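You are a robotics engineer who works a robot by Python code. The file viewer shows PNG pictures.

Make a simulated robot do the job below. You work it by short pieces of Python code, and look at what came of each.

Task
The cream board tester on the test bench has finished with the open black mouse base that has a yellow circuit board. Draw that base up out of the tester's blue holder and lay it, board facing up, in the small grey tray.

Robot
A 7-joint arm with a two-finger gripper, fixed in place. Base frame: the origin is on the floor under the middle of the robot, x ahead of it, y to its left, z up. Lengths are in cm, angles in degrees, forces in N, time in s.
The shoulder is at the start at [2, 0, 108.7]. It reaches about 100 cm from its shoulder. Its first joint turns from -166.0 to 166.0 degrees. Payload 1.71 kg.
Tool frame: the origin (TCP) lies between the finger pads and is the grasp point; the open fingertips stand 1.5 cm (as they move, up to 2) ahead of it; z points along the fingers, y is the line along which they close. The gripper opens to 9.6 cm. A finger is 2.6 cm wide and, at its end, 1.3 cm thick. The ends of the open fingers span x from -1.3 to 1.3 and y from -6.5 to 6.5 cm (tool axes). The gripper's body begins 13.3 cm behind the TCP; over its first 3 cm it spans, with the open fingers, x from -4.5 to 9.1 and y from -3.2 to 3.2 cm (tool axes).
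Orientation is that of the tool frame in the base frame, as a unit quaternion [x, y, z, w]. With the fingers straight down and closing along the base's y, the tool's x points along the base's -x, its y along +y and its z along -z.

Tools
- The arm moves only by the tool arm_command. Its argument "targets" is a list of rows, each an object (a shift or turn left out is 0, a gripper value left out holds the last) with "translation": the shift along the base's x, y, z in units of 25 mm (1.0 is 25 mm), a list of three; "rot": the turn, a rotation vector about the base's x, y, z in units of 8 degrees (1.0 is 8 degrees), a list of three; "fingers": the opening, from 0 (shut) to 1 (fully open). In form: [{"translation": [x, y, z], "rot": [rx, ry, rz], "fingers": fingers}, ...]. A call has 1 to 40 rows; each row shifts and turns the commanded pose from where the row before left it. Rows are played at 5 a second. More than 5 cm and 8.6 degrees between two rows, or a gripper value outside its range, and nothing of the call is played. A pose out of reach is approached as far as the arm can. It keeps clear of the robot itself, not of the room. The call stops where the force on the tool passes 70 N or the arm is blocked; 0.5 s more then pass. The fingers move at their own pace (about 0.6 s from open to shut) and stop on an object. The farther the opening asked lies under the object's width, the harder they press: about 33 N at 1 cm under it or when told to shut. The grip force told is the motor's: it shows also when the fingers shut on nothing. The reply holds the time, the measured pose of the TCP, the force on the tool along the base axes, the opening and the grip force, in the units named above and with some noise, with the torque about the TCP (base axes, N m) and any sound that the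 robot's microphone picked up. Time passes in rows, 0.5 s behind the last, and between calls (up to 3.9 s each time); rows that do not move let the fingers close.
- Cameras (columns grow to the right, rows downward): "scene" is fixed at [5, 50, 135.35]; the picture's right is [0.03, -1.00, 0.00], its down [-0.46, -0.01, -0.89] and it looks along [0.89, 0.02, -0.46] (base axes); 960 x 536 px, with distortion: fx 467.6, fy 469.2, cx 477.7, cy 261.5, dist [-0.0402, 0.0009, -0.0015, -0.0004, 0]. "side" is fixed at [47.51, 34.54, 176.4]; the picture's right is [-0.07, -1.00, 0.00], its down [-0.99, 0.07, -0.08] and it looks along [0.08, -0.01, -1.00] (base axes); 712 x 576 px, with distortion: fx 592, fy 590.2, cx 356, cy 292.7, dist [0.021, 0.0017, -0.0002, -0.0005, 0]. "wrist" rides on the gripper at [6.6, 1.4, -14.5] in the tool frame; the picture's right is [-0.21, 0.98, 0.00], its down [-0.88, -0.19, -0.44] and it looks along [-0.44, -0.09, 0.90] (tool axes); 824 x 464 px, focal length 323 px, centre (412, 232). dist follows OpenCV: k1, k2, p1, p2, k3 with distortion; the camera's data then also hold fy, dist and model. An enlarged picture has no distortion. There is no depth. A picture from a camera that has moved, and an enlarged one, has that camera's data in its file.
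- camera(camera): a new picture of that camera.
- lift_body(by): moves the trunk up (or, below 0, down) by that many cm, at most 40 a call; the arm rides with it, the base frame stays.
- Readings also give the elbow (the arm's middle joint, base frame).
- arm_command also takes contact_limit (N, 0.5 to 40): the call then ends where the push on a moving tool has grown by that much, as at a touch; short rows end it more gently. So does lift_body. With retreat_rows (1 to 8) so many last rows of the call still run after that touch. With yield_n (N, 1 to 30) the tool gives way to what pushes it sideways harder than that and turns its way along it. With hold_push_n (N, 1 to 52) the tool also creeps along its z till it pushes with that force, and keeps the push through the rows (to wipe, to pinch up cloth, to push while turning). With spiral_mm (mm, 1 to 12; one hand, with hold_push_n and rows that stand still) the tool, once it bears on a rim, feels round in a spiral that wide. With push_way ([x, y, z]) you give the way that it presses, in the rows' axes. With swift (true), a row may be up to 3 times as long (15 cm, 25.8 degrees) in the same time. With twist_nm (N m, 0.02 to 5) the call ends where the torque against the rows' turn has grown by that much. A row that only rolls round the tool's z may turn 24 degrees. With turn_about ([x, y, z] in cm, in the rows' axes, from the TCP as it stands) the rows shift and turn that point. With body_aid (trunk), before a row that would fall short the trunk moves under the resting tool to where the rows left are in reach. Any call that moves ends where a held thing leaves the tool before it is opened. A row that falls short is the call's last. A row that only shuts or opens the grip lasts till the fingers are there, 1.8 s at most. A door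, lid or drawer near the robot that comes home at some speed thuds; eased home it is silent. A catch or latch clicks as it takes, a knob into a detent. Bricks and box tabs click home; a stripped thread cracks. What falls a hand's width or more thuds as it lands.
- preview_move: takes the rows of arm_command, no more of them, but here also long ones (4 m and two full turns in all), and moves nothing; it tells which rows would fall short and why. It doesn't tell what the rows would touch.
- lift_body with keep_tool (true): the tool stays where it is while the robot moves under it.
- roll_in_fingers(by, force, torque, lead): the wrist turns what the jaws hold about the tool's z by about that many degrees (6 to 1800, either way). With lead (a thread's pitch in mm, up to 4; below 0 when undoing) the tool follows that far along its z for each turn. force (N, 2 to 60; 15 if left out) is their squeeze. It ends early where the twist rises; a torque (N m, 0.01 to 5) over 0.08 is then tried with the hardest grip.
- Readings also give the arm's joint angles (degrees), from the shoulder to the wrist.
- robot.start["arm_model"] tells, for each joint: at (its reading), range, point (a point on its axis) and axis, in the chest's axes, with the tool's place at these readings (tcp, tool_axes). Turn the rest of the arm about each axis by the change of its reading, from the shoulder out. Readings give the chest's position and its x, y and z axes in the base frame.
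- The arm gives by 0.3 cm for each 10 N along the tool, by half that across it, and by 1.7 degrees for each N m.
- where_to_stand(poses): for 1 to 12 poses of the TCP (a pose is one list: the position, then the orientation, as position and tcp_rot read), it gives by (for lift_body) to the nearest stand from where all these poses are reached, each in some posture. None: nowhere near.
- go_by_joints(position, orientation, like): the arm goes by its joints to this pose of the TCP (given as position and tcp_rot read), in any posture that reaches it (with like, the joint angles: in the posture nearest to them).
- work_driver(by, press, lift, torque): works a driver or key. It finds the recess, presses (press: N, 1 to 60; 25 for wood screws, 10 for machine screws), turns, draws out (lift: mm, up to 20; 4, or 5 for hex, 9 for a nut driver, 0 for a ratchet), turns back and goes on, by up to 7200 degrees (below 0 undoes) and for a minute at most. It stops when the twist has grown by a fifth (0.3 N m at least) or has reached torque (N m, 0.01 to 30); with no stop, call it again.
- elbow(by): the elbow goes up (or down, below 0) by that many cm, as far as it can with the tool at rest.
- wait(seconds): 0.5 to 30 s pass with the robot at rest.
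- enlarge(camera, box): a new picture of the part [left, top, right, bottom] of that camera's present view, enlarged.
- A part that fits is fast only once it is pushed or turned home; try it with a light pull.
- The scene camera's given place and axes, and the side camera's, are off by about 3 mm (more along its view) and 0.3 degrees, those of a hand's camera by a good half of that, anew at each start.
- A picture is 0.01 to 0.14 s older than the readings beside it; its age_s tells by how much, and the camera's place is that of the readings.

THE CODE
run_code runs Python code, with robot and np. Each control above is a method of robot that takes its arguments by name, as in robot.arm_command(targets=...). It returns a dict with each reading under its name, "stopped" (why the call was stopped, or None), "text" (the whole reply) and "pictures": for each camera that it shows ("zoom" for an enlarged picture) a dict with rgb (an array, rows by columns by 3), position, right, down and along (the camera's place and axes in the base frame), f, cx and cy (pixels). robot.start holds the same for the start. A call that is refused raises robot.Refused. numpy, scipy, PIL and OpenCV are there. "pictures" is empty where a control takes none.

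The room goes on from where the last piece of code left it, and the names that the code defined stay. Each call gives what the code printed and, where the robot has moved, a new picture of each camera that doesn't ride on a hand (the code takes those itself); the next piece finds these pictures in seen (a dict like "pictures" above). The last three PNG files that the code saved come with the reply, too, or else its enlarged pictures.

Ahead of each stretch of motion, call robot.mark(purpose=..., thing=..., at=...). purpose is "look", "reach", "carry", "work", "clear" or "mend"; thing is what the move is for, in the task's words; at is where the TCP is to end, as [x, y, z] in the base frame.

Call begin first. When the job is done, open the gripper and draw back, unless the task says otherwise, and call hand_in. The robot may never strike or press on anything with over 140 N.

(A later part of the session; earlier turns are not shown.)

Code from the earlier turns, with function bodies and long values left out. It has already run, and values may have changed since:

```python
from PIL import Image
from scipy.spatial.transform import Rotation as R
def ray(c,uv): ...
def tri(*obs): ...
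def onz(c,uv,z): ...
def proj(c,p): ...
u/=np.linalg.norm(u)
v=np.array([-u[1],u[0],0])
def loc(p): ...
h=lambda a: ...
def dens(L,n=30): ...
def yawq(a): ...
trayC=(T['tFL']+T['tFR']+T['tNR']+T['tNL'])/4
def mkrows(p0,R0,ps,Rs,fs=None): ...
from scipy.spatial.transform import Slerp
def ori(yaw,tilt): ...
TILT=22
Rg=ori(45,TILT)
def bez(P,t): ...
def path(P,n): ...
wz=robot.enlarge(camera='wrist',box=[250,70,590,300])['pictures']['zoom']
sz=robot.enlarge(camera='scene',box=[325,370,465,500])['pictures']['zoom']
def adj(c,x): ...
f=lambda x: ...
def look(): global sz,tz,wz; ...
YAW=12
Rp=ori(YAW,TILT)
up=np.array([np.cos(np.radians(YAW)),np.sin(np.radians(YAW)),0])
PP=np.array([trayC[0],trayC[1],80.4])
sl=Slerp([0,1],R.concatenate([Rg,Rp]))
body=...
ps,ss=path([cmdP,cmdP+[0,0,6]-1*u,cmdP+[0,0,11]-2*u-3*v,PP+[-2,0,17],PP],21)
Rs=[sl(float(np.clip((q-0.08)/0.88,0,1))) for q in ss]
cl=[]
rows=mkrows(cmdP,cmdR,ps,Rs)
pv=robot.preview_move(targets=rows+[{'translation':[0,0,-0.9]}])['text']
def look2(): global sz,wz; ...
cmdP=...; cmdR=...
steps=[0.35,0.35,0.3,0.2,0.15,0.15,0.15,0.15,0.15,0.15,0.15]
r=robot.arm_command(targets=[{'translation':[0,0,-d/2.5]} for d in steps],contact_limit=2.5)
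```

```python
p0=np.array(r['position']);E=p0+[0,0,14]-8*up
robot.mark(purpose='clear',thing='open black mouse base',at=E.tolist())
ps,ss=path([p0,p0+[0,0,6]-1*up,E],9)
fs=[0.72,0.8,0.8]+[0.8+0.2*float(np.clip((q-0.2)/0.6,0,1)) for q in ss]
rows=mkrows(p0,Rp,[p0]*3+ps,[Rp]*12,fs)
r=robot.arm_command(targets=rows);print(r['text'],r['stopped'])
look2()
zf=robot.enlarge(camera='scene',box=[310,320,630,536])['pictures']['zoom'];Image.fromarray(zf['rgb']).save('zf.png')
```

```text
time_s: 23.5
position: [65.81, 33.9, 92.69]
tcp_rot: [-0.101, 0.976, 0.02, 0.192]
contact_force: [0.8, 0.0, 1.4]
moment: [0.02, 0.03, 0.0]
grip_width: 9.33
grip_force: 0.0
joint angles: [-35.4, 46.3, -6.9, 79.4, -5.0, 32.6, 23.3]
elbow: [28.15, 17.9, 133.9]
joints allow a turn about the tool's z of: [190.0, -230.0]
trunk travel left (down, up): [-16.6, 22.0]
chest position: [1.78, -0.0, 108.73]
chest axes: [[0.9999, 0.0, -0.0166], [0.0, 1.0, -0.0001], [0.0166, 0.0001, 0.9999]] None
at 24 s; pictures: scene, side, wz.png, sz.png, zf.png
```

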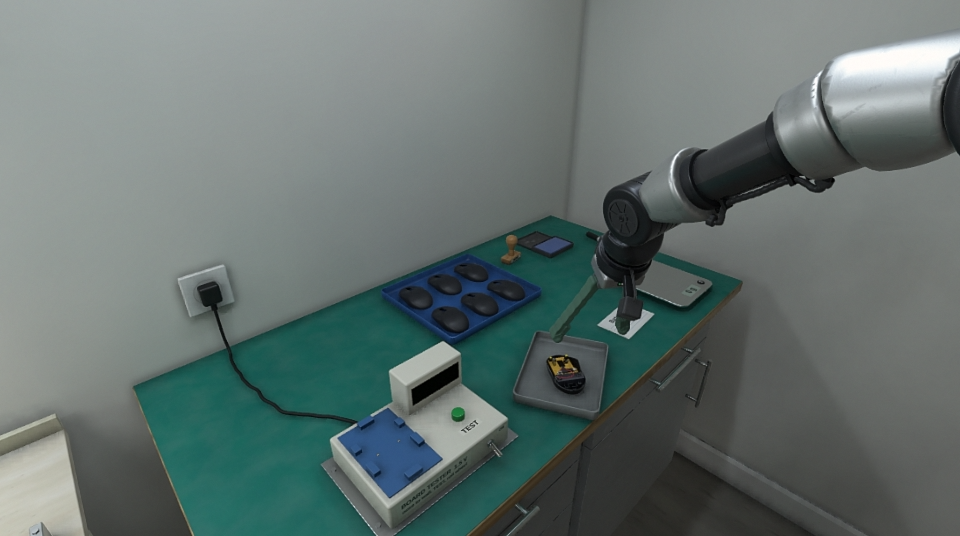

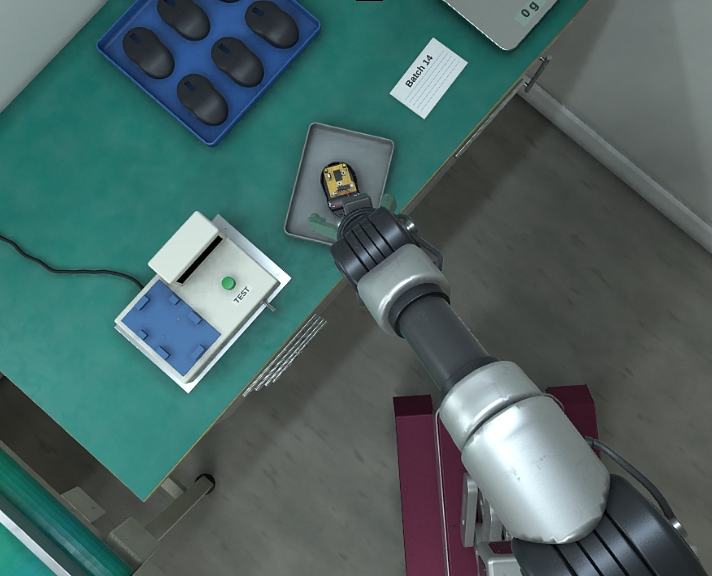

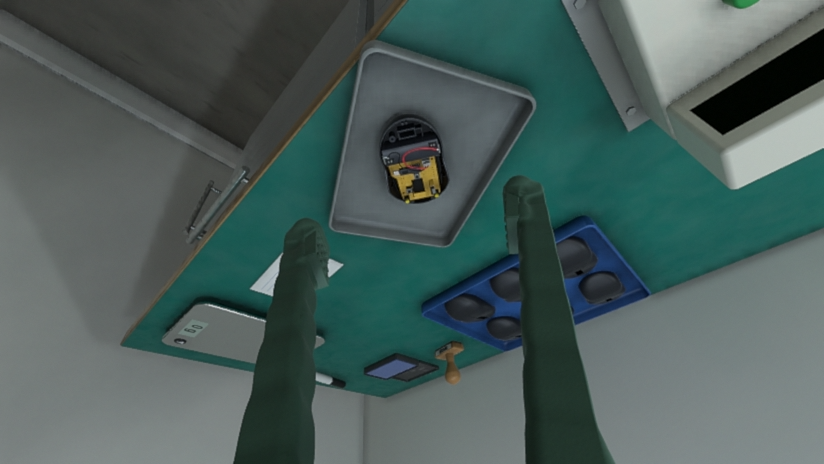

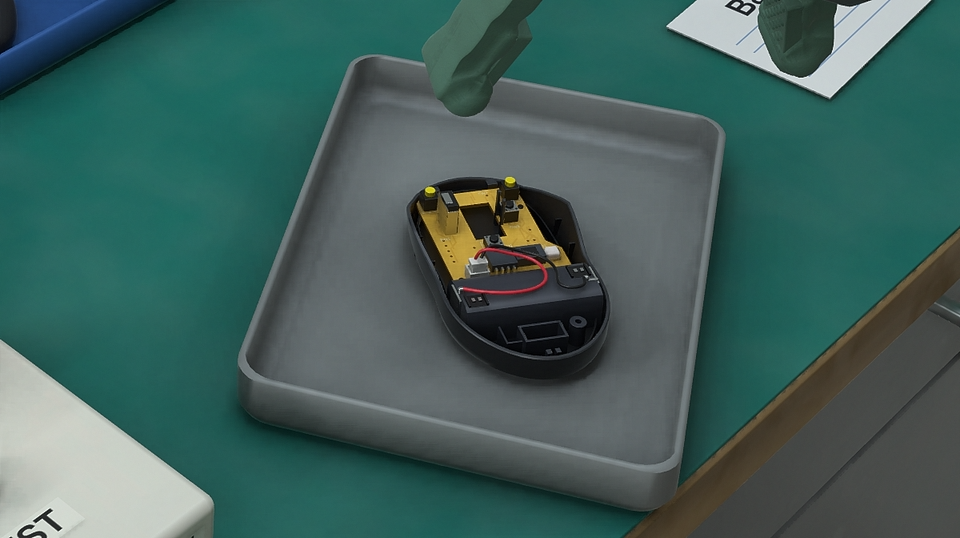

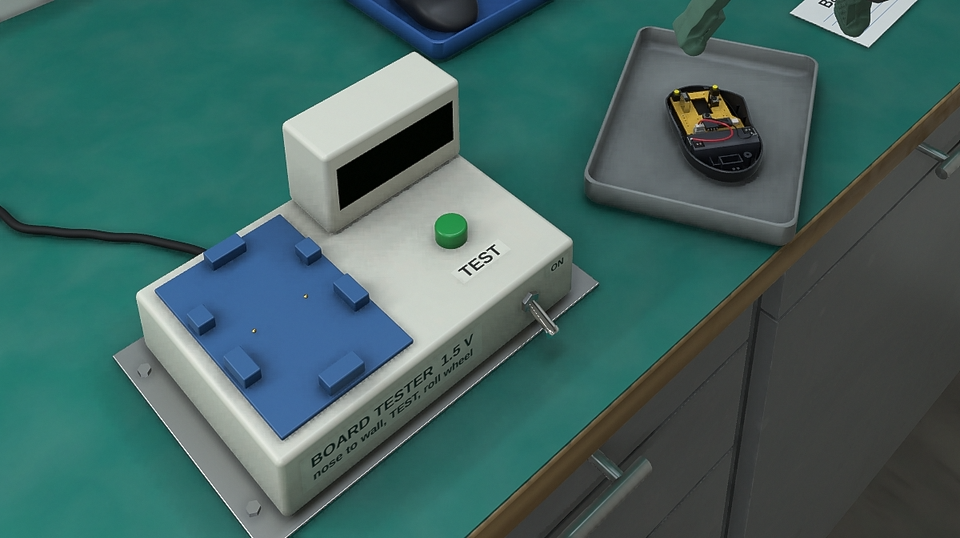

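Request:
hand_in()

```text
Handed in.
```

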